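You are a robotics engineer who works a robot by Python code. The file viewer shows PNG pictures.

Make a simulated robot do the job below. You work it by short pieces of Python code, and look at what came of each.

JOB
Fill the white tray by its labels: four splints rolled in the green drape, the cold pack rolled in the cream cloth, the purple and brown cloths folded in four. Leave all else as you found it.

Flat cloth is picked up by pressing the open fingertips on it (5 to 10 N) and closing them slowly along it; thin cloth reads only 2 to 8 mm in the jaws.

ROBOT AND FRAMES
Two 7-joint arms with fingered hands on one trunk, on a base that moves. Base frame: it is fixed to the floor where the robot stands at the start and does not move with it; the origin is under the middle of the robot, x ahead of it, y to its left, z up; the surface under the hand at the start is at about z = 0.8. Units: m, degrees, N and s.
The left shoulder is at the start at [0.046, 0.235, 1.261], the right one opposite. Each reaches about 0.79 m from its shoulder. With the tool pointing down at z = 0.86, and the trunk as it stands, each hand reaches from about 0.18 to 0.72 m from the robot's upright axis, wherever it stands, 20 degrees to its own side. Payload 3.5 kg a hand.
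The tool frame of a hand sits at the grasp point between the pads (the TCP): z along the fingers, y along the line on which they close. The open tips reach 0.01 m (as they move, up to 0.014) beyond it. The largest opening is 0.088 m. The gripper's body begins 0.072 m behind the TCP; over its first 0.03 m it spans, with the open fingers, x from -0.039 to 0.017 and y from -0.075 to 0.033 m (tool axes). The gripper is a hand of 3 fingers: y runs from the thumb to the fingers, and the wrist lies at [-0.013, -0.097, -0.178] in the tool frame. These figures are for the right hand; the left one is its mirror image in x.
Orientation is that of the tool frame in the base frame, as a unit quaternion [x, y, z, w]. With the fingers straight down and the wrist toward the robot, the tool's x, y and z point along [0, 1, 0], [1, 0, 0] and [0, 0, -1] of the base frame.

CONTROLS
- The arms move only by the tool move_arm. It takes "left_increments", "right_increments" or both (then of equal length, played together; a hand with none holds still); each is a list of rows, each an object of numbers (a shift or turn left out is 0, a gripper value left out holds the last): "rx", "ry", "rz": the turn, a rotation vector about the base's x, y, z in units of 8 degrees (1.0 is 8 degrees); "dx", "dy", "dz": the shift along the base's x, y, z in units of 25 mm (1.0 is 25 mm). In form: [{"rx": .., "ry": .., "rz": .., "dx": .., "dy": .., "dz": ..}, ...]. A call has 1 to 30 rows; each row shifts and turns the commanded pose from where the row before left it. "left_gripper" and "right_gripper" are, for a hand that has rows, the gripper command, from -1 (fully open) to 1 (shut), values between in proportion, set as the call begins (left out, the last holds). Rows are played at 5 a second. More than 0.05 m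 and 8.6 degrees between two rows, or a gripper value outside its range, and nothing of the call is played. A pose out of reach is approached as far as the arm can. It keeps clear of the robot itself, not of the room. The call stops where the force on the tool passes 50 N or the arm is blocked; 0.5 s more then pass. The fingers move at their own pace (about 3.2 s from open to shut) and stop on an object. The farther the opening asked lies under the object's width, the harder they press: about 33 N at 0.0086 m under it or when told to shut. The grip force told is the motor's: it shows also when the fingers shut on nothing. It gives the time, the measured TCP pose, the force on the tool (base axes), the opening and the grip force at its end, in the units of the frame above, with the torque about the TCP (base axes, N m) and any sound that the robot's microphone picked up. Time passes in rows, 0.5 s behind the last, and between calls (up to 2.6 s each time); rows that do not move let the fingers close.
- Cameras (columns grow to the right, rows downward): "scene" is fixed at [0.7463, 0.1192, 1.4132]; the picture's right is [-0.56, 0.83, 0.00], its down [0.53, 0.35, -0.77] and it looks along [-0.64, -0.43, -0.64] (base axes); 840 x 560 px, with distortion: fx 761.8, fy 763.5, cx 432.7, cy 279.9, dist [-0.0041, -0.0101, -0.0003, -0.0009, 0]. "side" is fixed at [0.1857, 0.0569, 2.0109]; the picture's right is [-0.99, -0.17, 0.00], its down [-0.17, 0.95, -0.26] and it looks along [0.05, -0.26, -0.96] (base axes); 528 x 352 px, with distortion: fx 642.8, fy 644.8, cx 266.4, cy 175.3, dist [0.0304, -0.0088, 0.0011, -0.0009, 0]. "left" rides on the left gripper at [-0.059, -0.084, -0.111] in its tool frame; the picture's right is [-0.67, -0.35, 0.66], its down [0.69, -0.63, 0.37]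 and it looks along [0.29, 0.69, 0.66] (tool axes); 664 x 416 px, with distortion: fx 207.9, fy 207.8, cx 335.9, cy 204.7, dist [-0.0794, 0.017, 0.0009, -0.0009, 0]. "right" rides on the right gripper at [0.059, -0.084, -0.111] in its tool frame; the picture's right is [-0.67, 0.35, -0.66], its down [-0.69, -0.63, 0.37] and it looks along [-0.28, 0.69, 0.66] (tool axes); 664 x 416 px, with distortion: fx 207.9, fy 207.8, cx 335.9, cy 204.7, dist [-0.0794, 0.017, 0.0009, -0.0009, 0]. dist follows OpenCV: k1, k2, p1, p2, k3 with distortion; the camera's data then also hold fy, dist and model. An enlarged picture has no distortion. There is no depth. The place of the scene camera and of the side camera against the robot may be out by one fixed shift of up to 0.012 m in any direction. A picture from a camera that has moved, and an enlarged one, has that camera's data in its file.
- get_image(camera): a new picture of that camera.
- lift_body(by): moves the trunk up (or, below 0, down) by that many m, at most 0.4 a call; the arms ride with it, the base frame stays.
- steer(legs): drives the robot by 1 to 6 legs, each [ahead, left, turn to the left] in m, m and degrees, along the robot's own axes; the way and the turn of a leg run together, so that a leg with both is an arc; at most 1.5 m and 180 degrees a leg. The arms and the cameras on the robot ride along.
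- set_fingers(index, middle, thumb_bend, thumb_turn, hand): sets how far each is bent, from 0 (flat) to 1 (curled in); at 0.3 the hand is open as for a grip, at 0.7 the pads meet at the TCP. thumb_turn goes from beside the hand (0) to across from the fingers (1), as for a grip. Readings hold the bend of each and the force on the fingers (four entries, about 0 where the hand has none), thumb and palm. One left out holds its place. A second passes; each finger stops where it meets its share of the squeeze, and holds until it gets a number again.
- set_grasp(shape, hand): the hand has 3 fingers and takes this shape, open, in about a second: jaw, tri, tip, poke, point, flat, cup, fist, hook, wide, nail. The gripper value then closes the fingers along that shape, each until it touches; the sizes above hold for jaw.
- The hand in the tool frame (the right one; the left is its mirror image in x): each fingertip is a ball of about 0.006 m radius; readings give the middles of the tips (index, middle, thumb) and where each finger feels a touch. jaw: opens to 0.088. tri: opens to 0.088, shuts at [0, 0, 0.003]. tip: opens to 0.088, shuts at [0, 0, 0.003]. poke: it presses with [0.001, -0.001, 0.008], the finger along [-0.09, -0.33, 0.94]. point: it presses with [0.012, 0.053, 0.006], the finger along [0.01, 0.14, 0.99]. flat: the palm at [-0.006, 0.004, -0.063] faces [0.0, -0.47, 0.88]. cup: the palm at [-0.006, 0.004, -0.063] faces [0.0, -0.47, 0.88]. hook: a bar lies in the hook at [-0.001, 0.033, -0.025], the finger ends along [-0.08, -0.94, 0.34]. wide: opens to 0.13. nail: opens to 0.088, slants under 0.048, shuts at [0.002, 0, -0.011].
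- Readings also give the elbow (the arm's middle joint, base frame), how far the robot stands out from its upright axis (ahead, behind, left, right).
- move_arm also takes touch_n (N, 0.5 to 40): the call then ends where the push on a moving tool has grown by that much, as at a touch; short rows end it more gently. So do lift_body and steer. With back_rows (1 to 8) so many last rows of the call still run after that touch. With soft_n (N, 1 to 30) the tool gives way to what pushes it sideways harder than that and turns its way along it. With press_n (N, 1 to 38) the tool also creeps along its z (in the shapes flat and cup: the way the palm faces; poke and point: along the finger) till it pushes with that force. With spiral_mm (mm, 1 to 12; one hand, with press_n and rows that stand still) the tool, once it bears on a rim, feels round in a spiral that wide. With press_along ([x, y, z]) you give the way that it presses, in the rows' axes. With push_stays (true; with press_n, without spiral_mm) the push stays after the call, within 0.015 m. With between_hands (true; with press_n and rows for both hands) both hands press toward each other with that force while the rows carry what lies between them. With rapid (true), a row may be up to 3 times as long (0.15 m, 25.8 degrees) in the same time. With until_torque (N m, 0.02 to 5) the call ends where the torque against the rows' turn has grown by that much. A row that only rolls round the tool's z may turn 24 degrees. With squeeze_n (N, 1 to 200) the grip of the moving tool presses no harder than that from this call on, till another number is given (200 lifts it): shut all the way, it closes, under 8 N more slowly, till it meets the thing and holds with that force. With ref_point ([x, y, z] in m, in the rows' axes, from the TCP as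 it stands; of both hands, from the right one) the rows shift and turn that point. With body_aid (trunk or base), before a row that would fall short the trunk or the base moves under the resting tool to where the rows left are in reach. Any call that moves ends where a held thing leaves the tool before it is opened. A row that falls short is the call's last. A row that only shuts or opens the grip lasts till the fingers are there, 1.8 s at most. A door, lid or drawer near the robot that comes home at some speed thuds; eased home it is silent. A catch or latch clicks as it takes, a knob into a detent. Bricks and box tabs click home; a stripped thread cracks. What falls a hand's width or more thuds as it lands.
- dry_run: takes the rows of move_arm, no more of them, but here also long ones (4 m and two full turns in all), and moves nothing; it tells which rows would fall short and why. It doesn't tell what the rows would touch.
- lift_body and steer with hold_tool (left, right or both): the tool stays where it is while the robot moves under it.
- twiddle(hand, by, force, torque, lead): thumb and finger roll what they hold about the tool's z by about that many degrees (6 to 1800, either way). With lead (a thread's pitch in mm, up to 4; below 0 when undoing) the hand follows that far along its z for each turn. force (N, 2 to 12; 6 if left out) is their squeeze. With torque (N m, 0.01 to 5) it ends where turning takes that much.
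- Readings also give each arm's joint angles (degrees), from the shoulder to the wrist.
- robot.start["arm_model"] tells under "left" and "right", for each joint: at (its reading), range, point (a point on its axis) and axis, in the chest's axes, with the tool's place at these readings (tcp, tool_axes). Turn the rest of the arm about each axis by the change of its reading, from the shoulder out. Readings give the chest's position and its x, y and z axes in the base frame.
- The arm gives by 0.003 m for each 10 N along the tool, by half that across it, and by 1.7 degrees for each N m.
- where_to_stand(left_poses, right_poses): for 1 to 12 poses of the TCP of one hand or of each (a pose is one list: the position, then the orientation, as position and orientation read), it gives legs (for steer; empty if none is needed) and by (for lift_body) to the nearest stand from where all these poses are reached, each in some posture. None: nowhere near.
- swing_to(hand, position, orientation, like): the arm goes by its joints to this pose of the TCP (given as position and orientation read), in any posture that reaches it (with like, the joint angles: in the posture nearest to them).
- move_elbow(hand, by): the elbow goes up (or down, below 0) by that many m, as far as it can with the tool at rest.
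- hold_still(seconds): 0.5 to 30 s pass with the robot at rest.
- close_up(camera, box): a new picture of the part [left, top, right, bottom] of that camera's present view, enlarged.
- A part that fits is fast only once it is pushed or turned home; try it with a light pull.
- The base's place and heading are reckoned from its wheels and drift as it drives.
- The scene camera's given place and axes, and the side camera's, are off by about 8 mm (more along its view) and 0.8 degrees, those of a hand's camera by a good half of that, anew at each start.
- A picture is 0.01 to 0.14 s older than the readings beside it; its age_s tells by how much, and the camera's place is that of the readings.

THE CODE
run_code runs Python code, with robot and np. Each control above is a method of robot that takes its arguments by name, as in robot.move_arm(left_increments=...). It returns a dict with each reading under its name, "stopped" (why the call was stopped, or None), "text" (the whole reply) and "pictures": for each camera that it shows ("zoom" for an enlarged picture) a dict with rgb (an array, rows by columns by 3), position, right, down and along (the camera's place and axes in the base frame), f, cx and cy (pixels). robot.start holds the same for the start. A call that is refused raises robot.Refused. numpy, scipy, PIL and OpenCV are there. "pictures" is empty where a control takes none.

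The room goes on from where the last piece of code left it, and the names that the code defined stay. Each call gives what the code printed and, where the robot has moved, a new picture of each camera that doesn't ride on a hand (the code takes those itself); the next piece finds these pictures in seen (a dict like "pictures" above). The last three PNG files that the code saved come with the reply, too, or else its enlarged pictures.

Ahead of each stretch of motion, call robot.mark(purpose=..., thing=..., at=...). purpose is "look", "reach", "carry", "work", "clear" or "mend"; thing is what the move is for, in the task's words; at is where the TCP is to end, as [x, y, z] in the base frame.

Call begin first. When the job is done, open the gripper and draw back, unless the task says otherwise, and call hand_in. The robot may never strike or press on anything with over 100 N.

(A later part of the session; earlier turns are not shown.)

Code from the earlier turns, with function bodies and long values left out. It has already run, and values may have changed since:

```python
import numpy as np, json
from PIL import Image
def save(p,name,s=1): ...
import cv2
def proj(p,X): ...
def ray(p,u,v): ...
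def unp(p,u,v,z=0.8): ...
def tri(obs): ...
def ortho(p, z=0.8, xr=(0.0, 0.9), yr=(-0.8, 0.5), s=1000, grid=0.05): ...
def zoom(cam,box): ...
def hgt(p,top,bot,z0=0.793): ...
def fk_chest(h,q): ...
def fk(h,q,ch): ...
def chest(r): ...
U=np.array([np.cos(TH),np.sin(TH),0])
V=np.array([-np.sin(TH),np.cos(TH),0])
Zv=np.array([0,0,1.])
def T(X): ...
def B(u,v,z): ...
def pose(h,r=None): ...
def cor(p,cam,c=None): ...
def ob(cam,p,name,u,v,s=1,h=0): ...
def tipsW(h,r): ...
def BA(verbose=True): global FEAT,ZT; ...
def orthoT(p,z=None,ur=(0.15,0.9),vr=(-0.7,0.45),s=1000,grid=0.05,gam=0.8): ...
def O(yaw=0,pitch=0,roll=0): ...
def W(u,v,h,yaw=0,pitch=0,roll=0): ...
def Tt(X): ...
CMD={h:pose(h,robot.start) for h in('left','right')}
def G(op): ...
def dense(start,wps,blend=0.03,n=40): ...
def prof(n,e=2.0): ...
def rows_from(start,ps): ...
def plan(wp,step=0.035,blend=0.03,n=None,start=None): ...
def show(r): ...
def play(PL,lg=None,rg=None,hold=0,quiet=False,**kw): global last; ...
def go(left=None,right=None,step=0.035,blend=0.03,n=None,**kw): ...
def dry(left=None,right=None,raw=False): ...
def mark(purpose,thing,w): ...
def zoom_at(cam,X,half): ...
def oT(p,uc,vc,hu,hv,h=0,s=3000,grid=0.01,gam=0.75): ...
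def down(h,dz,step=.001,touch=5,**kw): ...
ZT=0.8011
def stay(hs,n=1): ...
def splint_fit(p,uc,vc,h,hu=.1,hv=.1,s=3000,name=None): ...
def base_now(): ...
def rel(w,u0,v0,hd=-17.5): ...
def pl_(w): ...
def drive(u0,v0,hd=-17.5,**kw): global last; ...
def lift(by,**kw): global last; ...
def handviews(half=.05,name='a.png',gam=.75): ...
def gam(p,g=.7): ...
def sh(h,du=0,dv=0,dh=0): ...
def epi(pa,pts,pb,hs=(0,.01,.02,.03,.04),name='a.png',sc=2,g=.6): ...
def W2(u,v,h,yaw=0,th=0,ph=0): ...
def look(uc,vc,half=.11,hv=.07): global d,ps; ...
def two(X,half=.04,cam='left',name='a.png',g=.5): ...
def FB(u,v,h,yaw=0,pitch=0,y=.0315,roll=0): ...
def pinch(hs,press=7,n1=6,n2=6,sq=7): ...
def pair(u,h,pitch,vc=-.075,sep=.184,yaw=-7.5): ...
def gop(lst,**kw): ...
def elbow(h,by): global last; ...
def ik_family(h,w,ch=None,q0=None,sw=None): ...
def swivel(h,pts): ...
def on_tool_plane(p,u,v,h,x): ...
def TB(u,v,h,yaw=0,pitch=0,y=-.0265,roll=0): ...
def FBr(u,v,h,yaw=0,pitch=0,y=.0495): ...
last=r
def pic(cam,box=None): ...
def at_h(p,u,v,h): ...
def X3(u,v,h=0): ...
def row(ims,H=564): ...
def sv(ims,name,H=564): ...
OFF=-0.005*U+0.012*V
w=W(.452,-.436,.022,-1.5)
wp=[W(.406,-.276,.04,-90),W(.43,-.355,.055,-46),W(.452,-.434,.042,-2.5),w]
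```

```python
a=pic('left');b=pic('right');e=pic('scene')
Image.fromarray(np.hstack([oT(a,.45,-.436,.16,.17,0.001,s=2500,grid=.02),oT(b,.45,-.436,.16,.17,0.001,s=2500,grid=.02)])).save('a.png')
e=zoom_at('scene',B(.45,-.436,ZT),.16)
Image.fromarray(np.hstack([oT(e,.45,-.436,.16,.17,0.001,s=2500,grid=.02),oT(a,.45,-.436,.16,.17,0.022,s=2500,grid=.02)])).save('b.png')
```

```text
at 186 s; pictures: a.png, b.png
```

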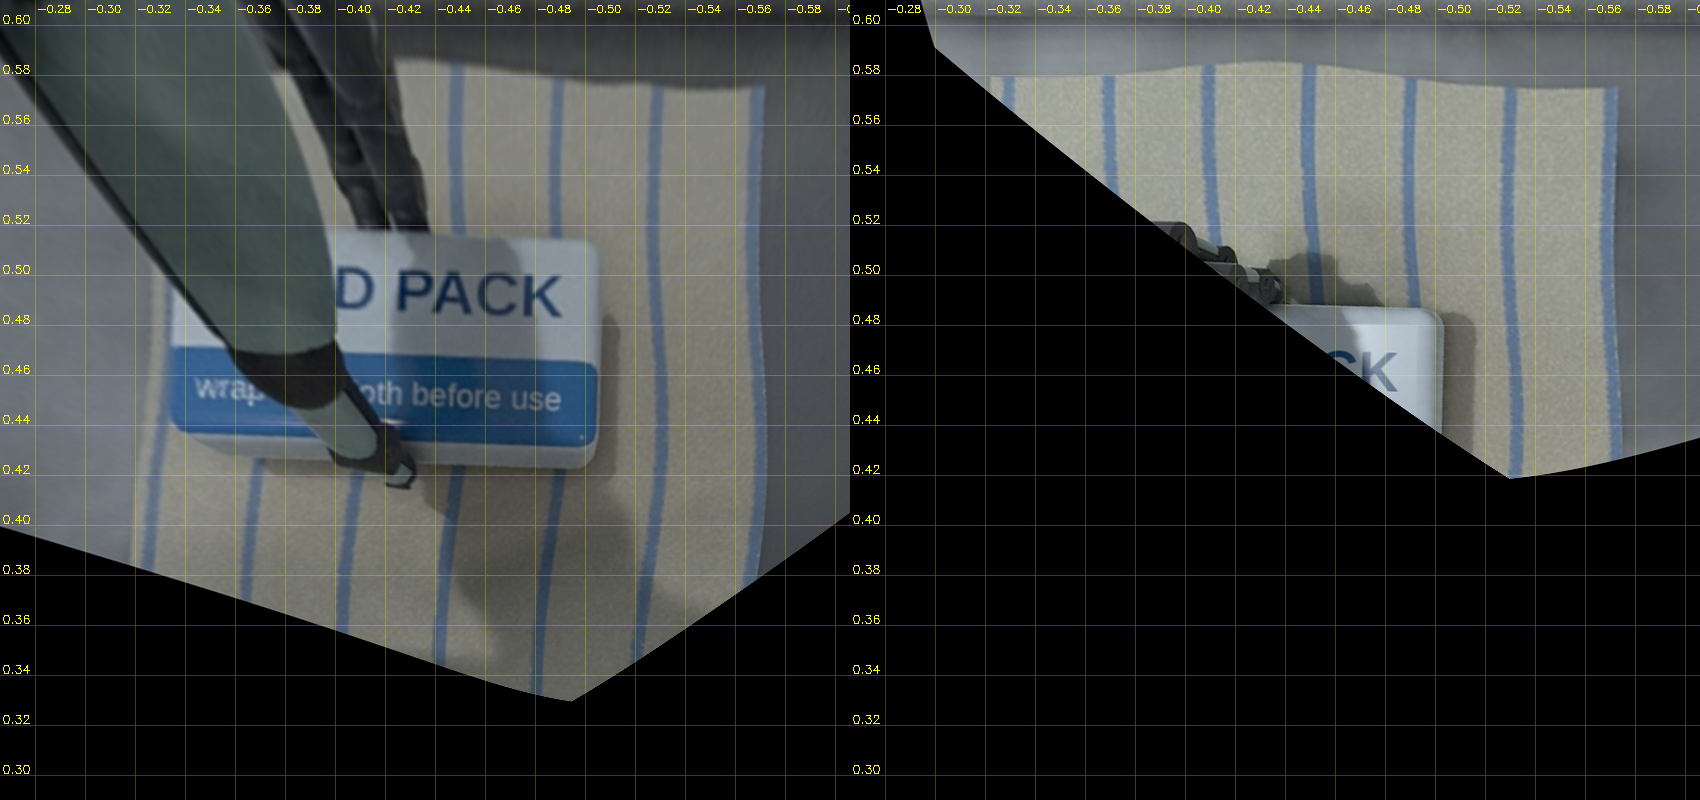

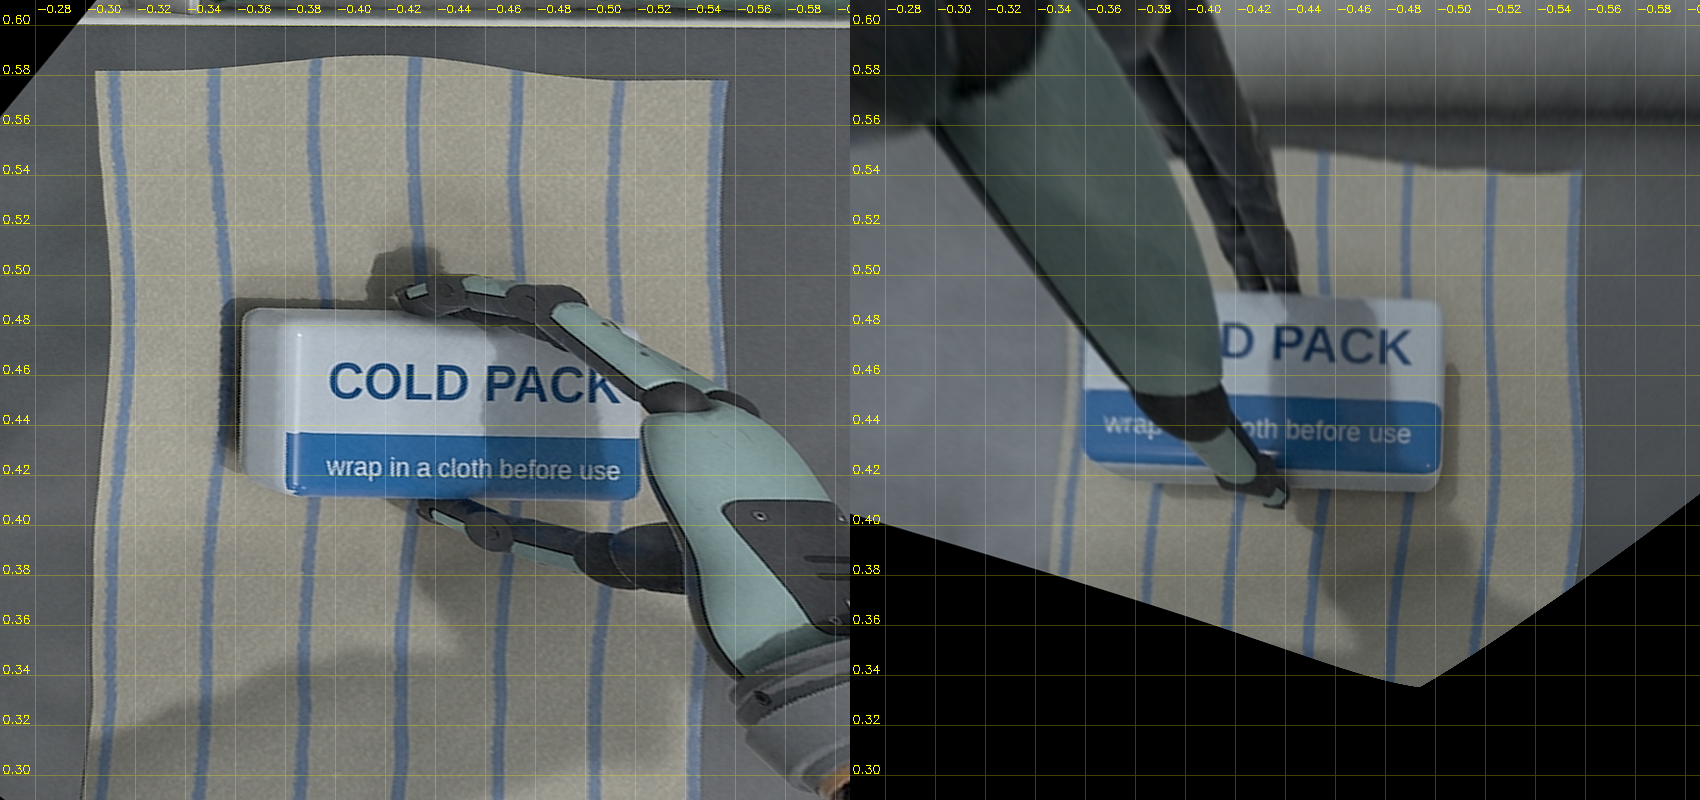

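```python
w=W(.452,-.449,.0142,-1.0)
mark('carry','cold pack',w)
go(left=[W(.452,-.448,.019,-1.0),w],step=.01,blend=.005,n=4)
e=zoom_at('scene',CMD['right'][0]+Zv*.02,.06)
def vplane(p,v,u0,u1,h0,h1,s=6000,grid=.01):
    us=np.arange(u0,u1,1/s);hs=np.arange(h1,h0,-1/s);uu,hh=np.meshgrid(us,hs)
    X=uu[...,None]*U+v*V+(ZT+hh)[...,None]*Zv+OFF
    d=X-p['position'];z=d@p['along'];x=p['cx']+p['f']*(d@p['right'])/z;y=p['cy']+p['f']*(d@p['down'])/z
    im=cv2.remap(gam(p,.6),x.astype(np.float32),y.astype(np.float32),cv2.INTER_LINEAR).copy()
    for t in np.arange(np.ceil(u0/grid)*grid,u1,grid):
        c=int((t-u0)*s);cv2.line(im,(c,0),(c,im.shape[0]),(255,255,0),1);cv2.putText(im,'%.2f'%t,(c+2,12),0,.4,(255,255,0))
    for t in np.arange(np.ceil(h0/grid)*grid,h1,grid):
        c=int((h1-t)*s);cv2.line(im,(0,c),(im.shape[1],c),(255,255,0),1);cv2.putText(im,'%.2f'%t,(2,c-2),0,.4,(255,255,0))
    return im
print([Tt(x).round(4) for x in tipsW('right',last)])
Image.fromarray(vplane(e,-.595+.016,.50,.64,.08,.19)).save('a.png')
b=pic('right');Image.fromarray(oT(b,.66,-.48,.16,.2,0.03,s=2500,grid=.02)).save('b.png')
```

```text
t=186.9 stopped=None
 l uvh=[ 0.4521 -0.4494  0.0141] ypr=[-1.5 -0.   0.2] F=[-1.  -1.5 -0.6] op=0.0648 gf=10.3 ff=[7.3, 3.5, 0.0, 0.0, 10.6, 0.2] q=[  44   12  -49   97   40 -110   96]
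 r uvh=[ 0.5592 -0.6011  0.1004] ypr=[ 0.   0.2 -0.1] F=[0.3 1.5 0. ] op=0.0278 gf=0.0 ff=[0.0, 0.0, 0.1, 0.0, 0.0, 0.0] q=[  51   35  -33   96   59 -100   75]
[array([ 0.5779, -0.596 ,  0.0974]), array([ 0.5788, -0.6102,  0.0975]), array([ 0.5387, -0.6014,  0.0979])]
at 187 s; pictures: scene, side, a.png, b.png
```

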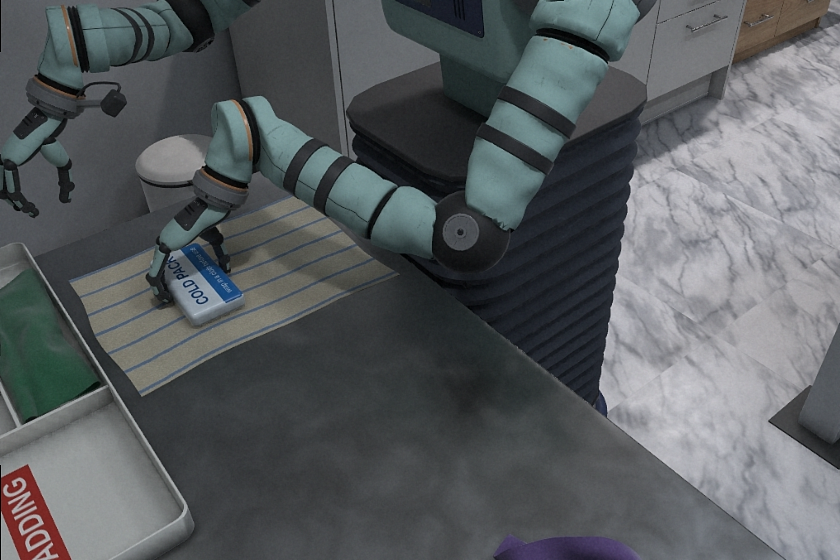

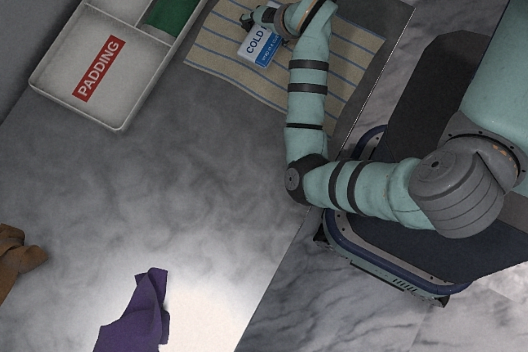

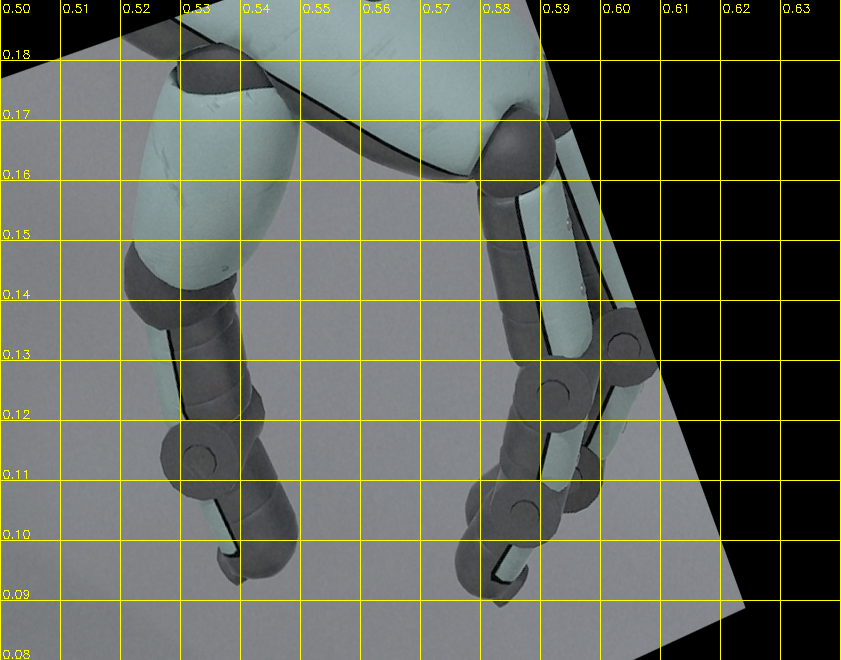

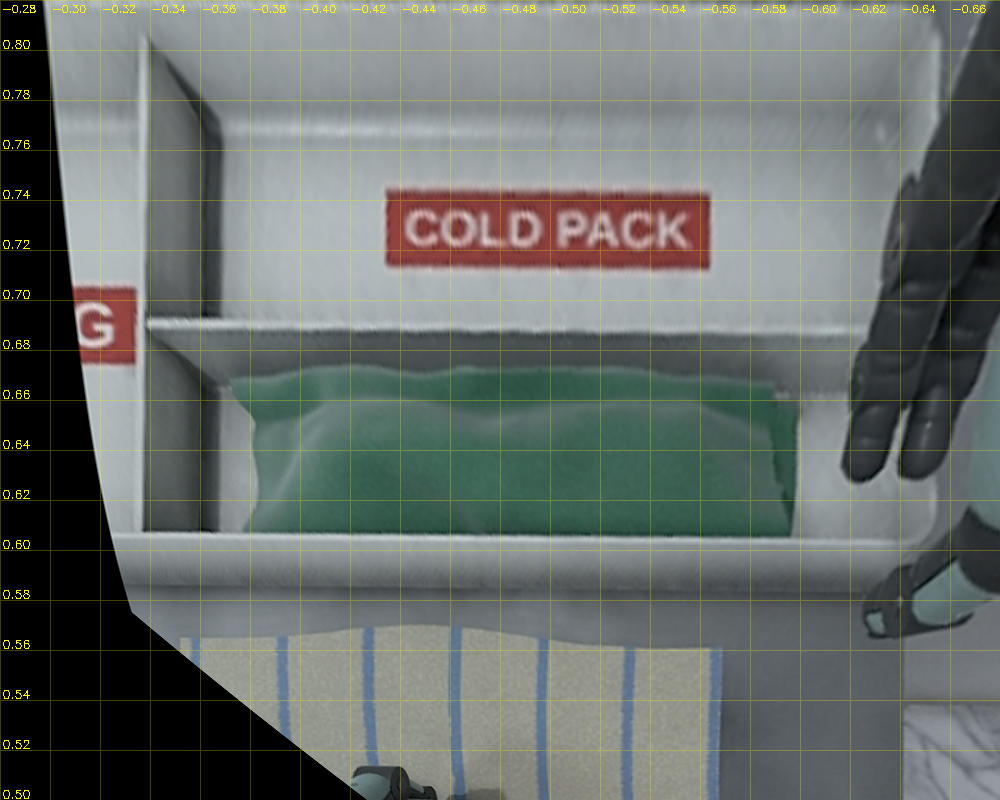

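```python
mark('clear','cold pack',W(.455,-.447,.046,-1.5))
p0,r0=CMD['left']
play({'left':[(p0,r0),(p0,r0),(p0+Zv*.006,r0),(p0+Zv*.018,r0),(p0+B(.003,.002,.032),r0)]},lg=G(.082),quiet=True)
L1,R1=W(.5535,-.355,.016,0),W(.550,-.539,.016,-2)
mark('reach','cream cloth',L1)
go(left=[W(.52,-.375,.052,0),W(.552,-.356,.04,0),L1],right=[W(.553,-.57,.07,-1),W(.549,-.541,.04,-2),R1],n=10,blend=.015,lg=G(.030),rg=G(.030))
for h in CMD: print([Tt(x).round(4) for x in tipsW(h,last)])
look(.50,-.447,.16,.07)
```

```text
t=192.1 stopped=None
 l uvh=[ 0.5536 -0.3545  0.0162] ypr=[ 0.1  0.1 -0.1] F=[-2.4 -1.9  1.1] op=0.0305 gf=0.0 ff=[0.0, 0.0, 0.1, 0.0, 0.0, 0.0] q=[ 50  23 -42  85  44 -91  79]
 r uvh=[ 0.55   -0.5387  0.0159] ypr=[-2.   0.2  0.3] F=[ 0.1 -0.3  0.8] op=0.0302 gf=0.0 ff=[0.0, 0.0, 0.1, 0.0, 0.0, 0.0] q=[ 48  25 -41  87  44 -92  80]
[array([ 0.5743, -0.3599,  0.0127]), array([ 0.5751, -0.3452,  0.0134]), array([ 0.5332, -0.3546,  0.0144])]
[array([ 0.5708, -0.534 ,  0.0123]), array([ 0.5705, -0.5484,  0.0126]), array([ 0.5283, -0.5382,  0.014 ])]
at 192 s; pictures: scene, side, b.png, c.png, a.png
```

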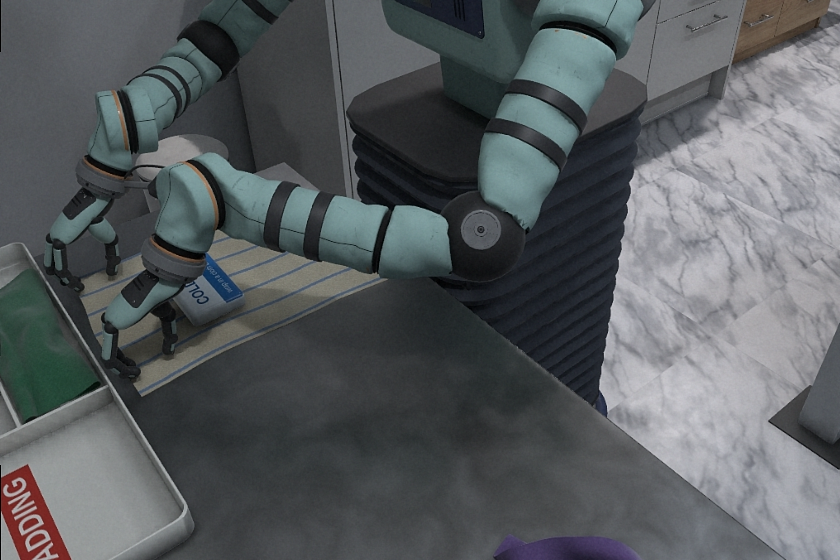

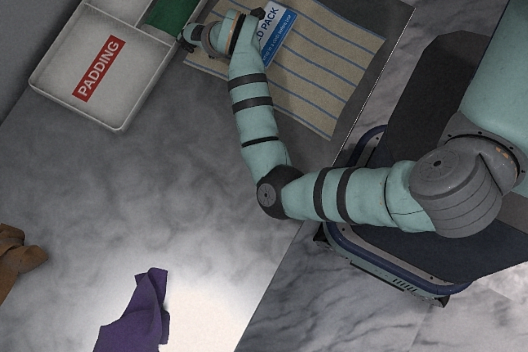

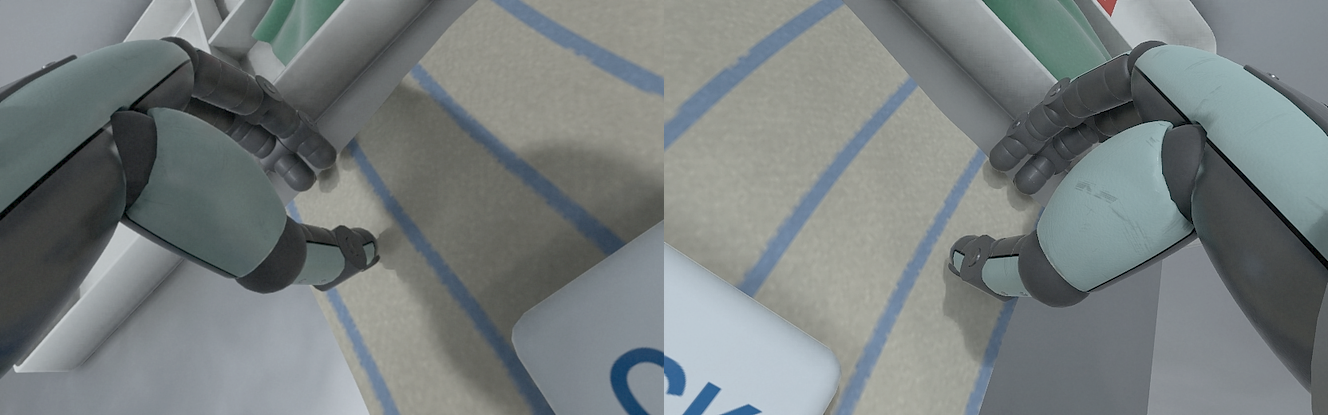

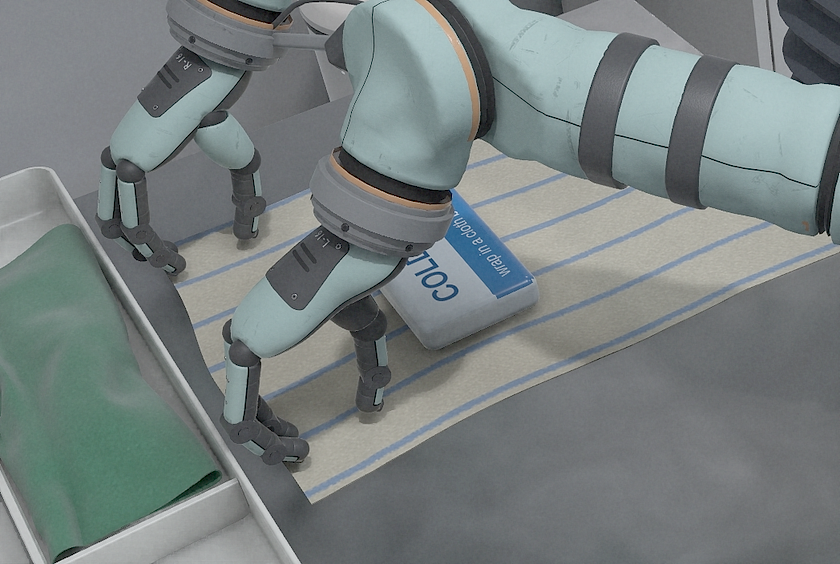

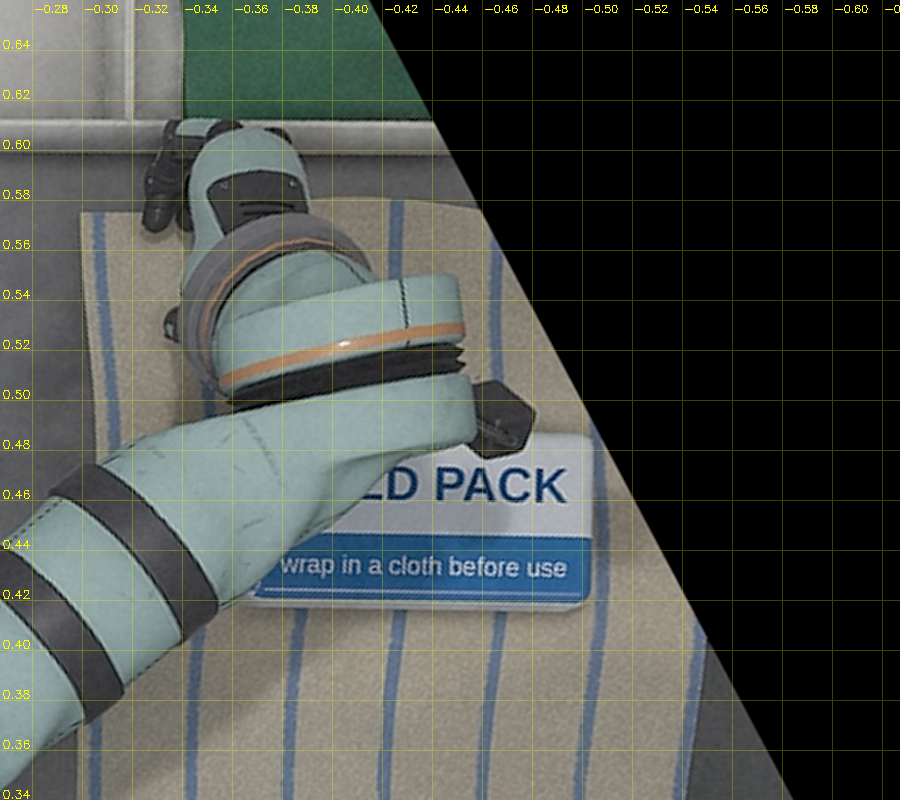

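```python
L1,R1=W(.5525,-.355,.0103,0),W(.5495,-.539,.0103,-2)
mark('reach','cream cloth',L1)
go(left=L1,right=R1,n=2,quiet=True)
pinch(['left','right'])
look(.50,-.447,.16,.07)
```

```text
t=194.5 stopped=None
 l uvh=[ 0.5526 -0.3552  0.0092] ypr=[ 0.1  0.3 -0.2] F=[-3.2 -0.1  6.8] op=0.0292 gf=0.1 ff=[0.1, 0.0, 0.0, 0.1, 0.0, 0.0] q=[ 49  23 -42  84  42 -89  78]
 r uvh=[ 0.5495 -0.5391  0.0092] ypr=[-2.  -0.2 -0. ] F=[-0.6  1.4  7.2] op=0.0289 gf=0.2 ff=[0.1, 0.0, 0.0, 0.0, 0.1, 0.0] q=[ 48  25 -41  86  43 -90  79]
[('left', [[-0.0052, 0.0199, 0.0032], [0.0093, 0.0199, 0.0028], [-0.0001, -0.0213, 0.0019]]), ('right', [[0.0054, 0.0206, 0.0037], [-0.009, 0.0208, 0.0033], [0.0002, -0.0221, 0.0026]])]
t=197.4 stopped=None
 l uvh=[ 0.5521 -0.3562  0.009 ] ypr=[ 0.   0.2 -0.1] F=[-4.  -1.8  7.4] op=0.0000 gf=7.3 ff=[0.1, 0.0, 0.1, 0.0, 0.0, 0.0] q=[ 49  23 -42  84  42 -89  78]
 r uvh=[ 0.5498 -0.5383  0.0098] ypr=[-2.  -0.2 -0. ] F=[-1.5  2.   6.8] op=0.0000 gf=7.0 ff=[0.1, 0.0, 0.0, 0.1, 0.1, 0.0] q=[ 48  25 -41  86  43 -91  79]
[('left', [[-0.0037, -0.0004, 0.0018], [0.01, -0.0006, 0.0028], [0.0017, -0.0047, 0.0025]]), ('right', [[0.0063, 0.0021, 0.003], [-0.0082, 0.0004, 0.003], [0.0002, -0.0081, 0.0041]])]
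at 197 s; pictures: scene, side, b.png, c.png, a.png
```

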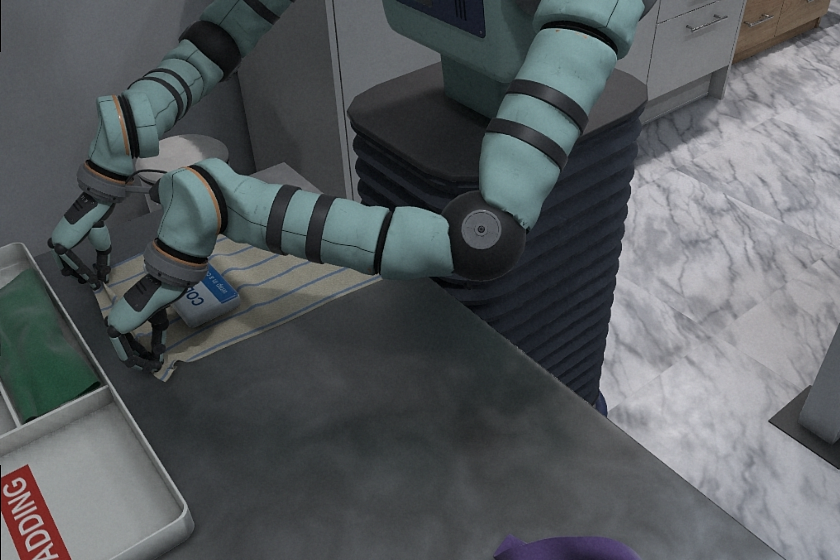

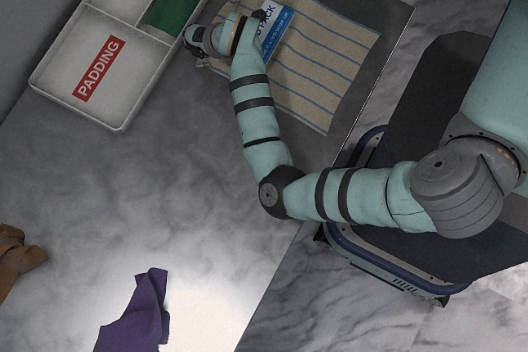

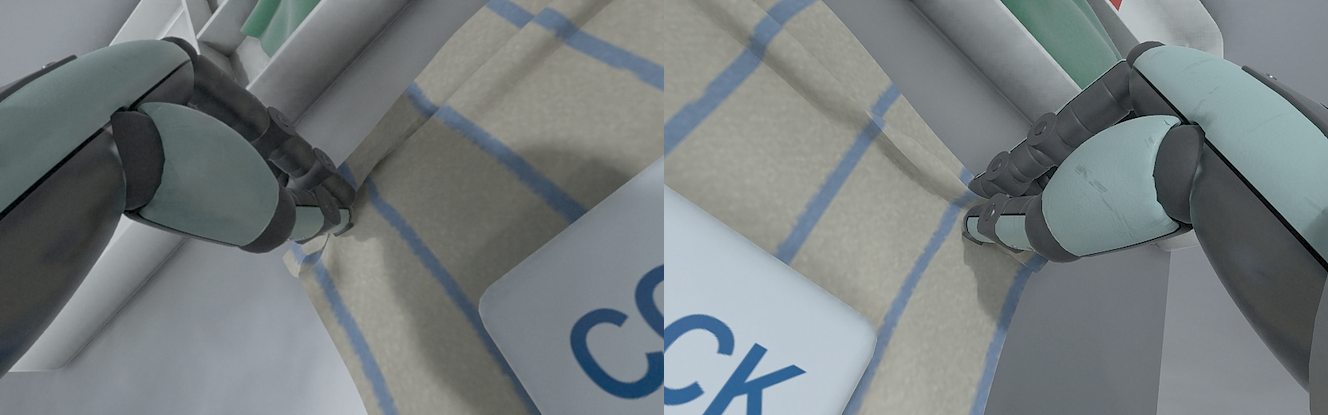

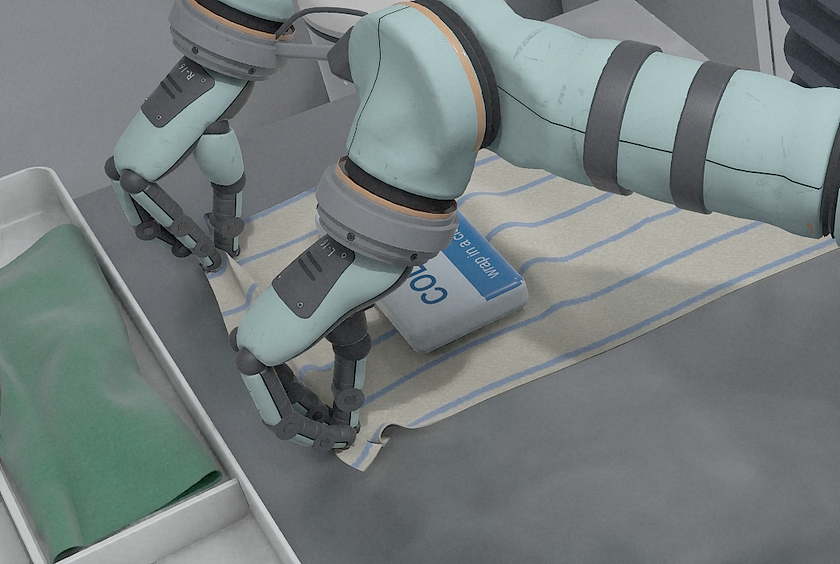

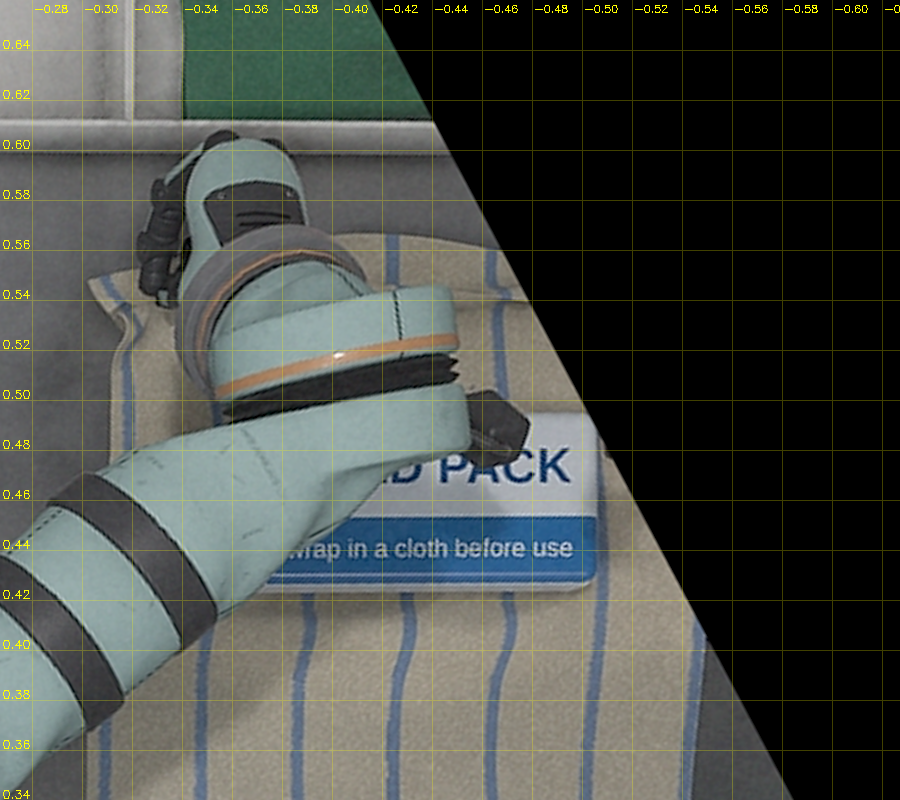

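```python
def pr(u,h,p): return W(u+.0012,-.3558,h,0,p),W(u-.0012,-.5385,h,-2,p)
mark('work','cream cloth',pr(.462,.036,28)[0])
gop([pr(.548,.02,0),pr(.538,.038,4),pr(.520,.053,10),pr(.497,.060,15)],n=8,blend=.01)
look(.50,-.447,.13,.09)
```

```text
t=199.6 stopped=None
 l uvh=[ 0.4984 -0.3548  0.0579] ypr=[ 0.1 14.9  0.1] F=[-0.8 -2.4  0.5] op=0.0000 gf=3.1 ff=[0.0, 0.0, 0.0, 0.0, 0.1, 0.0] q=[ 39  27 -44 109  28 -98  89]
 r uvh=[ 0.4954 -0.5393  0.0575] ypr=[-1.8 14.6 -0.2] F=[0.2 1.  0.2] op=0.0000 gf=7.1 ff=[0.0, 0.0, 0.0, 0.0, 0.0, 0.1] q=[ 38  29 -43 111  30 -99  90]
at 200 s; pictures: scene, side, b.png, c.png, a.png
```

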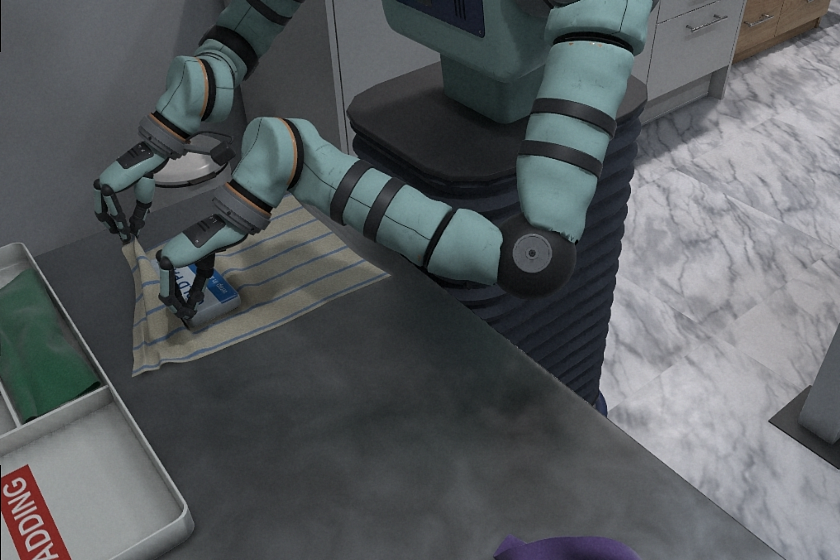

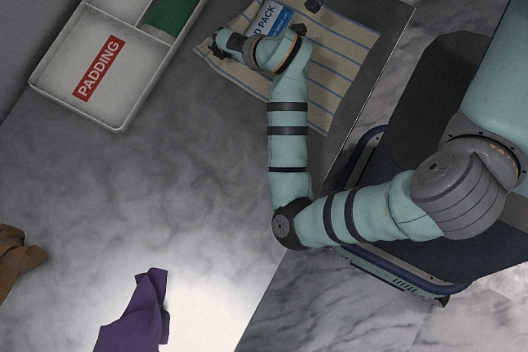

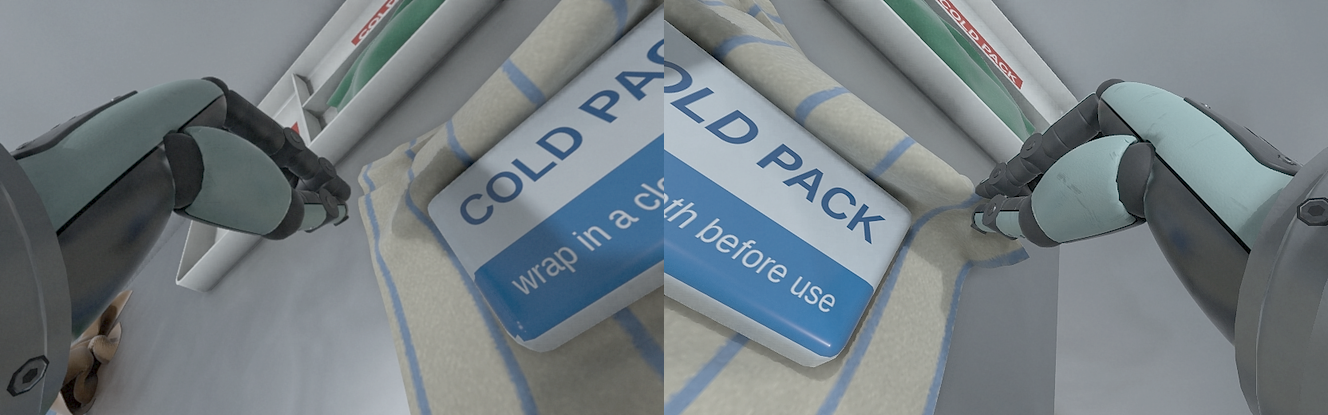

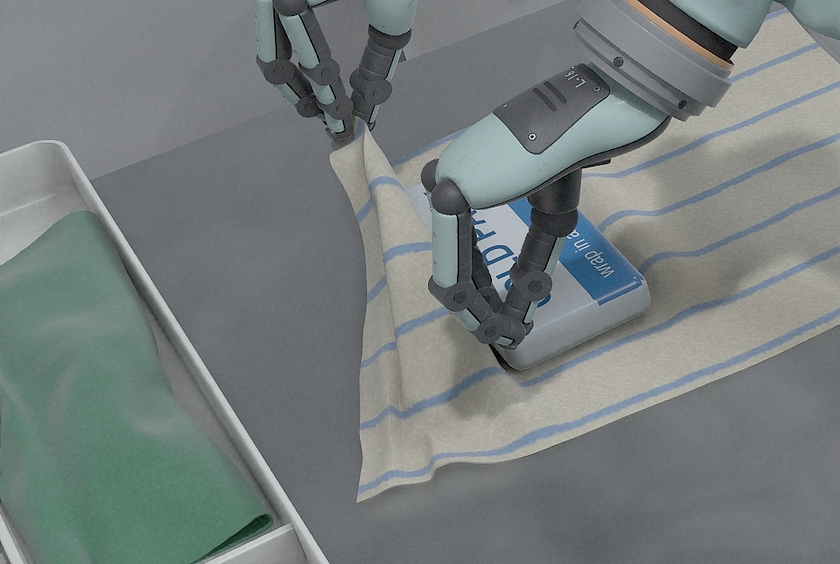

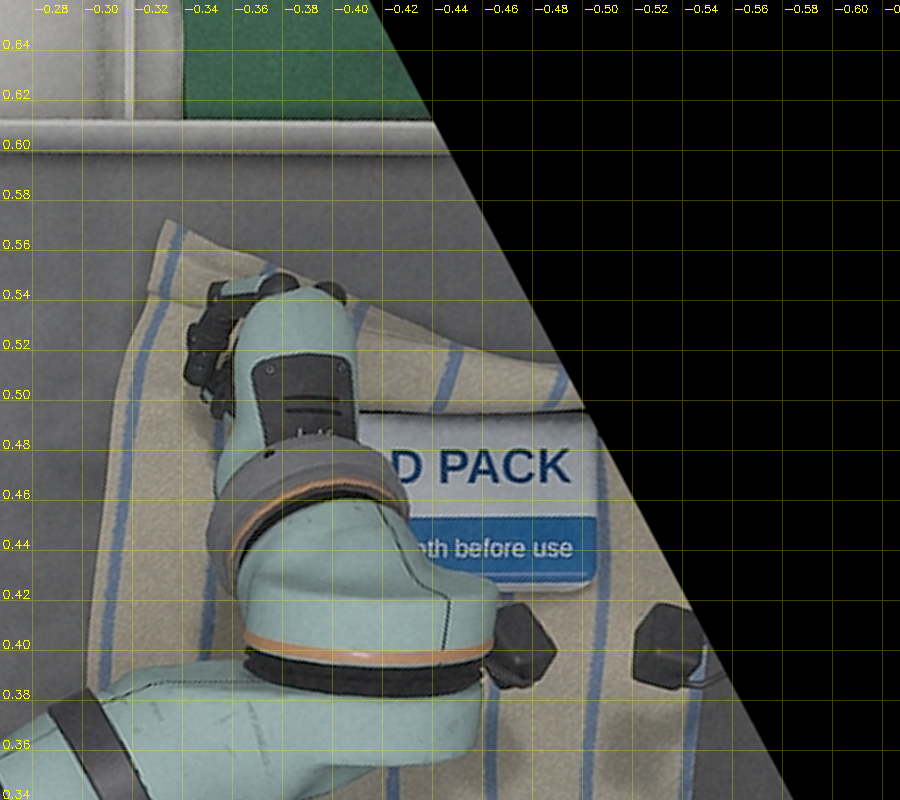

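```python
a=zoom_at('left',X3(.54,-.37,0),.08);e=zoom_at('scene',X3(.53,-.38,0),.09)
Image.fromarray(np.hstack([oT(a,.53,-.39,.08,.09,0.002,s=4500,grid=.01),oT(e,.533,-.374,.08,.09,0.002,s=4500,grid=.01)])).save('a.png')
Image.fromarray(np.hstack([gam(e,.6),cv2.resize(gam(a,.6),(902,564),interpolation=cv2.INTER_CUBIC)])).save('b.png')
print(last['left_fingertips'],last['right_fingertips'])
```

```text
[[-0.005, 0.0017, 0.0033], [0.0097, 0.0021, 0.0031], [0.0014, -0.004, 0.0017]] [[0.0063, 0.0021, 0.003], [-0.0087, 0.0006, 0.0035], [0.0002, -0.0081, 0.0041]]
at 200 s; pictures: a.png, b.png
```

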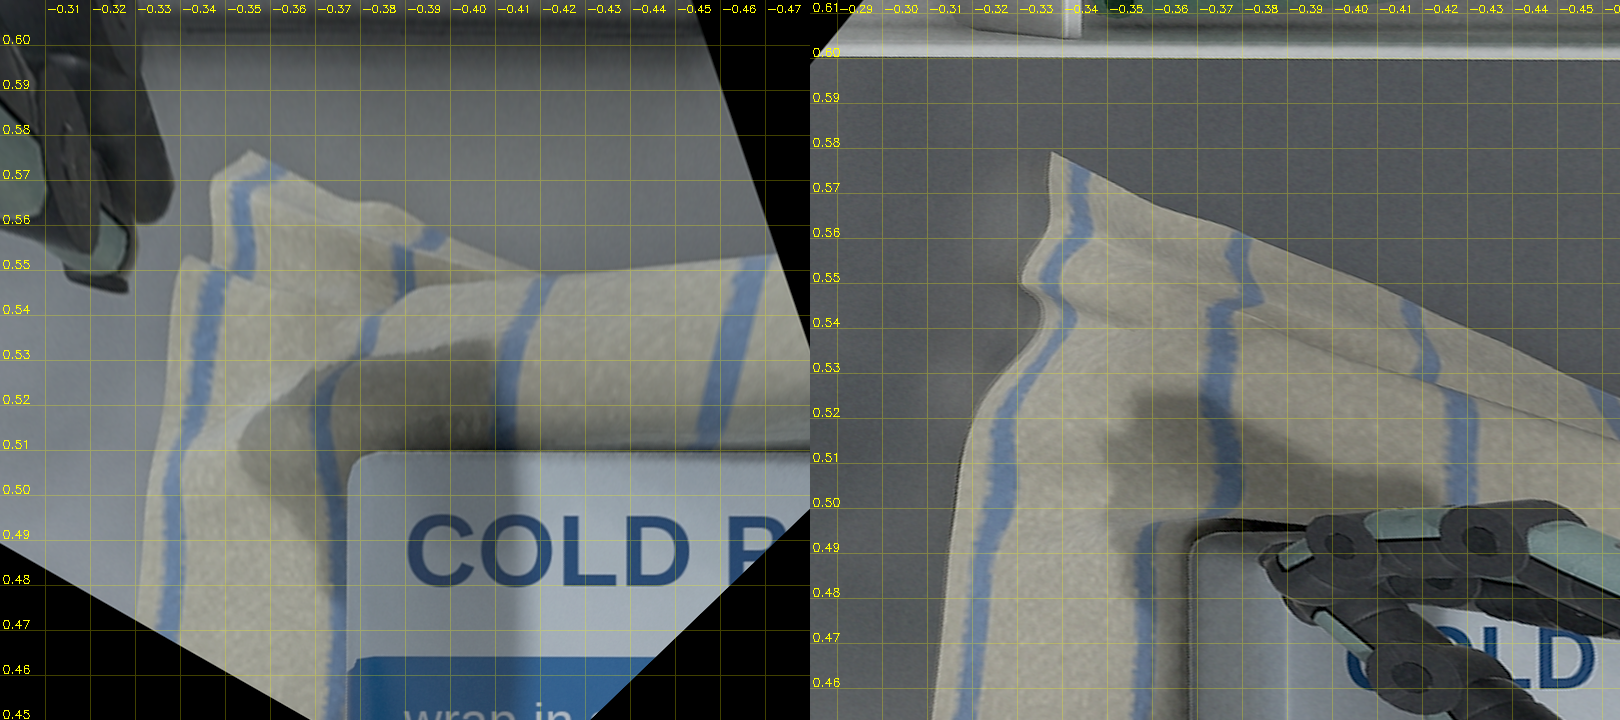

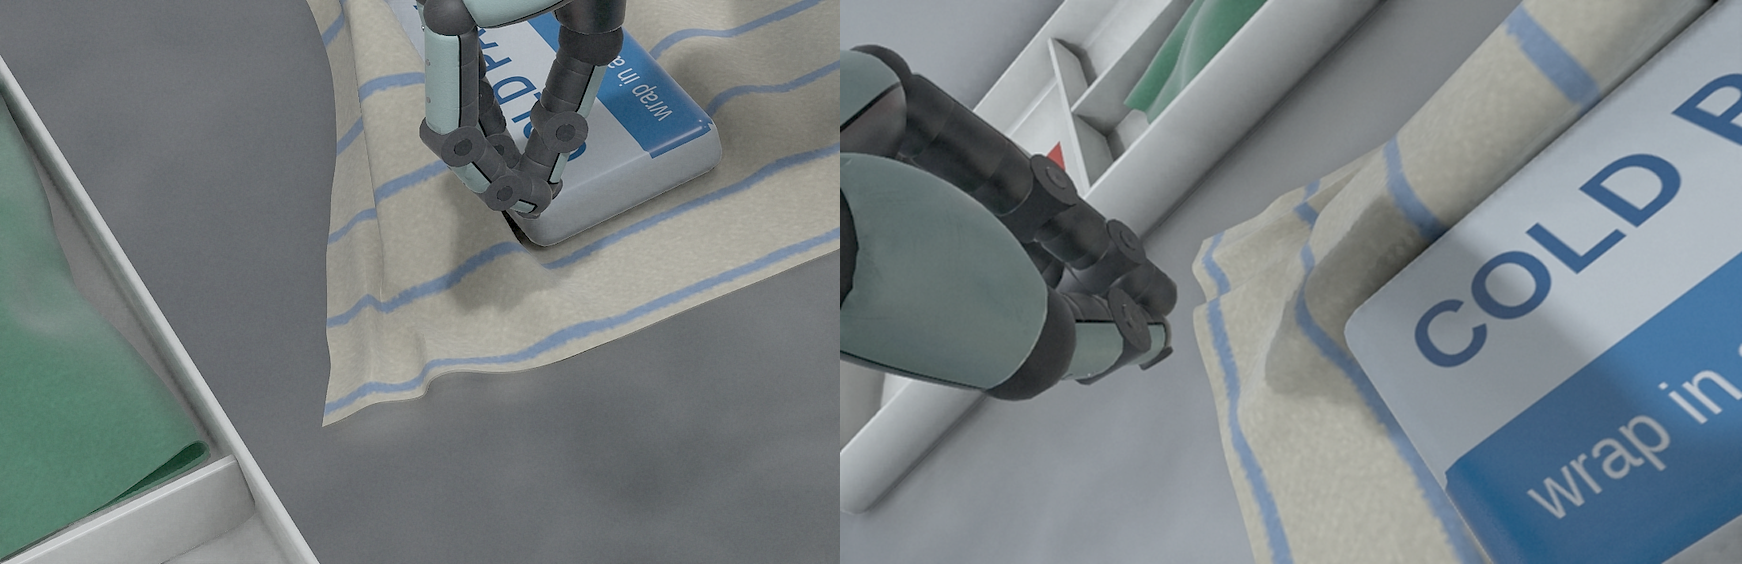

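```python
w=W(.541,-.367,.0103,-15)
mark('mend','cream cloth',w)
go(left=[W(.535,-.365,.045,-12,3),W(.541,-.367,.028,-15),w],n=9,blend=.012,lg=G(.031))
pinch(['left'])
two(w[0],.06,'left','a.png',.6)
```

```text
t=201.7 stopped=None
 l uvh=[ 0.5411 -0.3675  0.0105] ypr=[-15.1  -0.3  -0.2] F=[-1.6 -2.4  0.7] op=0.0311 gf=0.0 ff=[0.0, 0.0, 0.0, 0.1, 0.1, 0.1] q=[ 50  27 -46  87  49 -80  63]
 r uvh=[ 0.4954 -0.5393  0.0575] ypr=[-1.8 14.6 -0.2] F=[0.4 0.8 0.4] op=0.0000 gf=7.1 ff=[0.0, 0.0, 0.1, 0.0, 0.0, 0.0] q=[ 38  29 -43 111  30 -99  90]
t=203.4 stopped=None
 l uvh=[ 0.5415 -0.3676  0.009 ] ypr=[-15.3  -0.   -0.3] F=[-2.6 -2.4  7.2] op=0.0311 gf=0.0 ff=[0.0, 0.0, 0.0, 0.1, 0.0, 0.1] q=[ 50  27 -46  86  48 -80  63]
 r uvh=[ 0.4951 -0.5394  0.0576] ypr=[-1.8 14.6 -0.2] F=[0.2 0.7 0.3] op=0.0000 gf=7.2 ff=[0.0, 0.0, 0.0, 0.0, 0.0, 0.0] q=[ 38  29 -43 111  30 -99  90]
[('left', [[-0.0039, 0.0214, 0.0026], [0.0084, 0.0212, 0.0026], [0.0006, -0.0215, 0.0017]])]
t=206.6 stopped=None
 l uvh=[ 0.5405 -0.3675  0.0095] ypr=[-15.3  -0.   -0.3] F=[-2.9 -2.   7.1] op=0.0000 gf=6.6 ff=[0.0, 0.1, 0.0, 0.0, 0.6, 0.1] q=[ 50  27 -46  86  49 -80  63]
 r uvh=[ 0.4955 -0.5394  0.0575] ypr=[-1.8 14.6 -0.2] F=[ 0.2  0.8 -0.2] op=0.0000 gf=7.0 ff=[0.0, 0.0, 0.0, 0.0, 0.0, 0.0] q=[ 38  29 -43 111  30 -99  90]
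[('left', [[-0.0046, 0.0041, 0.0034], [0.0089, 0.0023, 0.003], [0.0011, -0.0076, 0.0036]])]
at 207 s; pictures: scene, side, a.png
```

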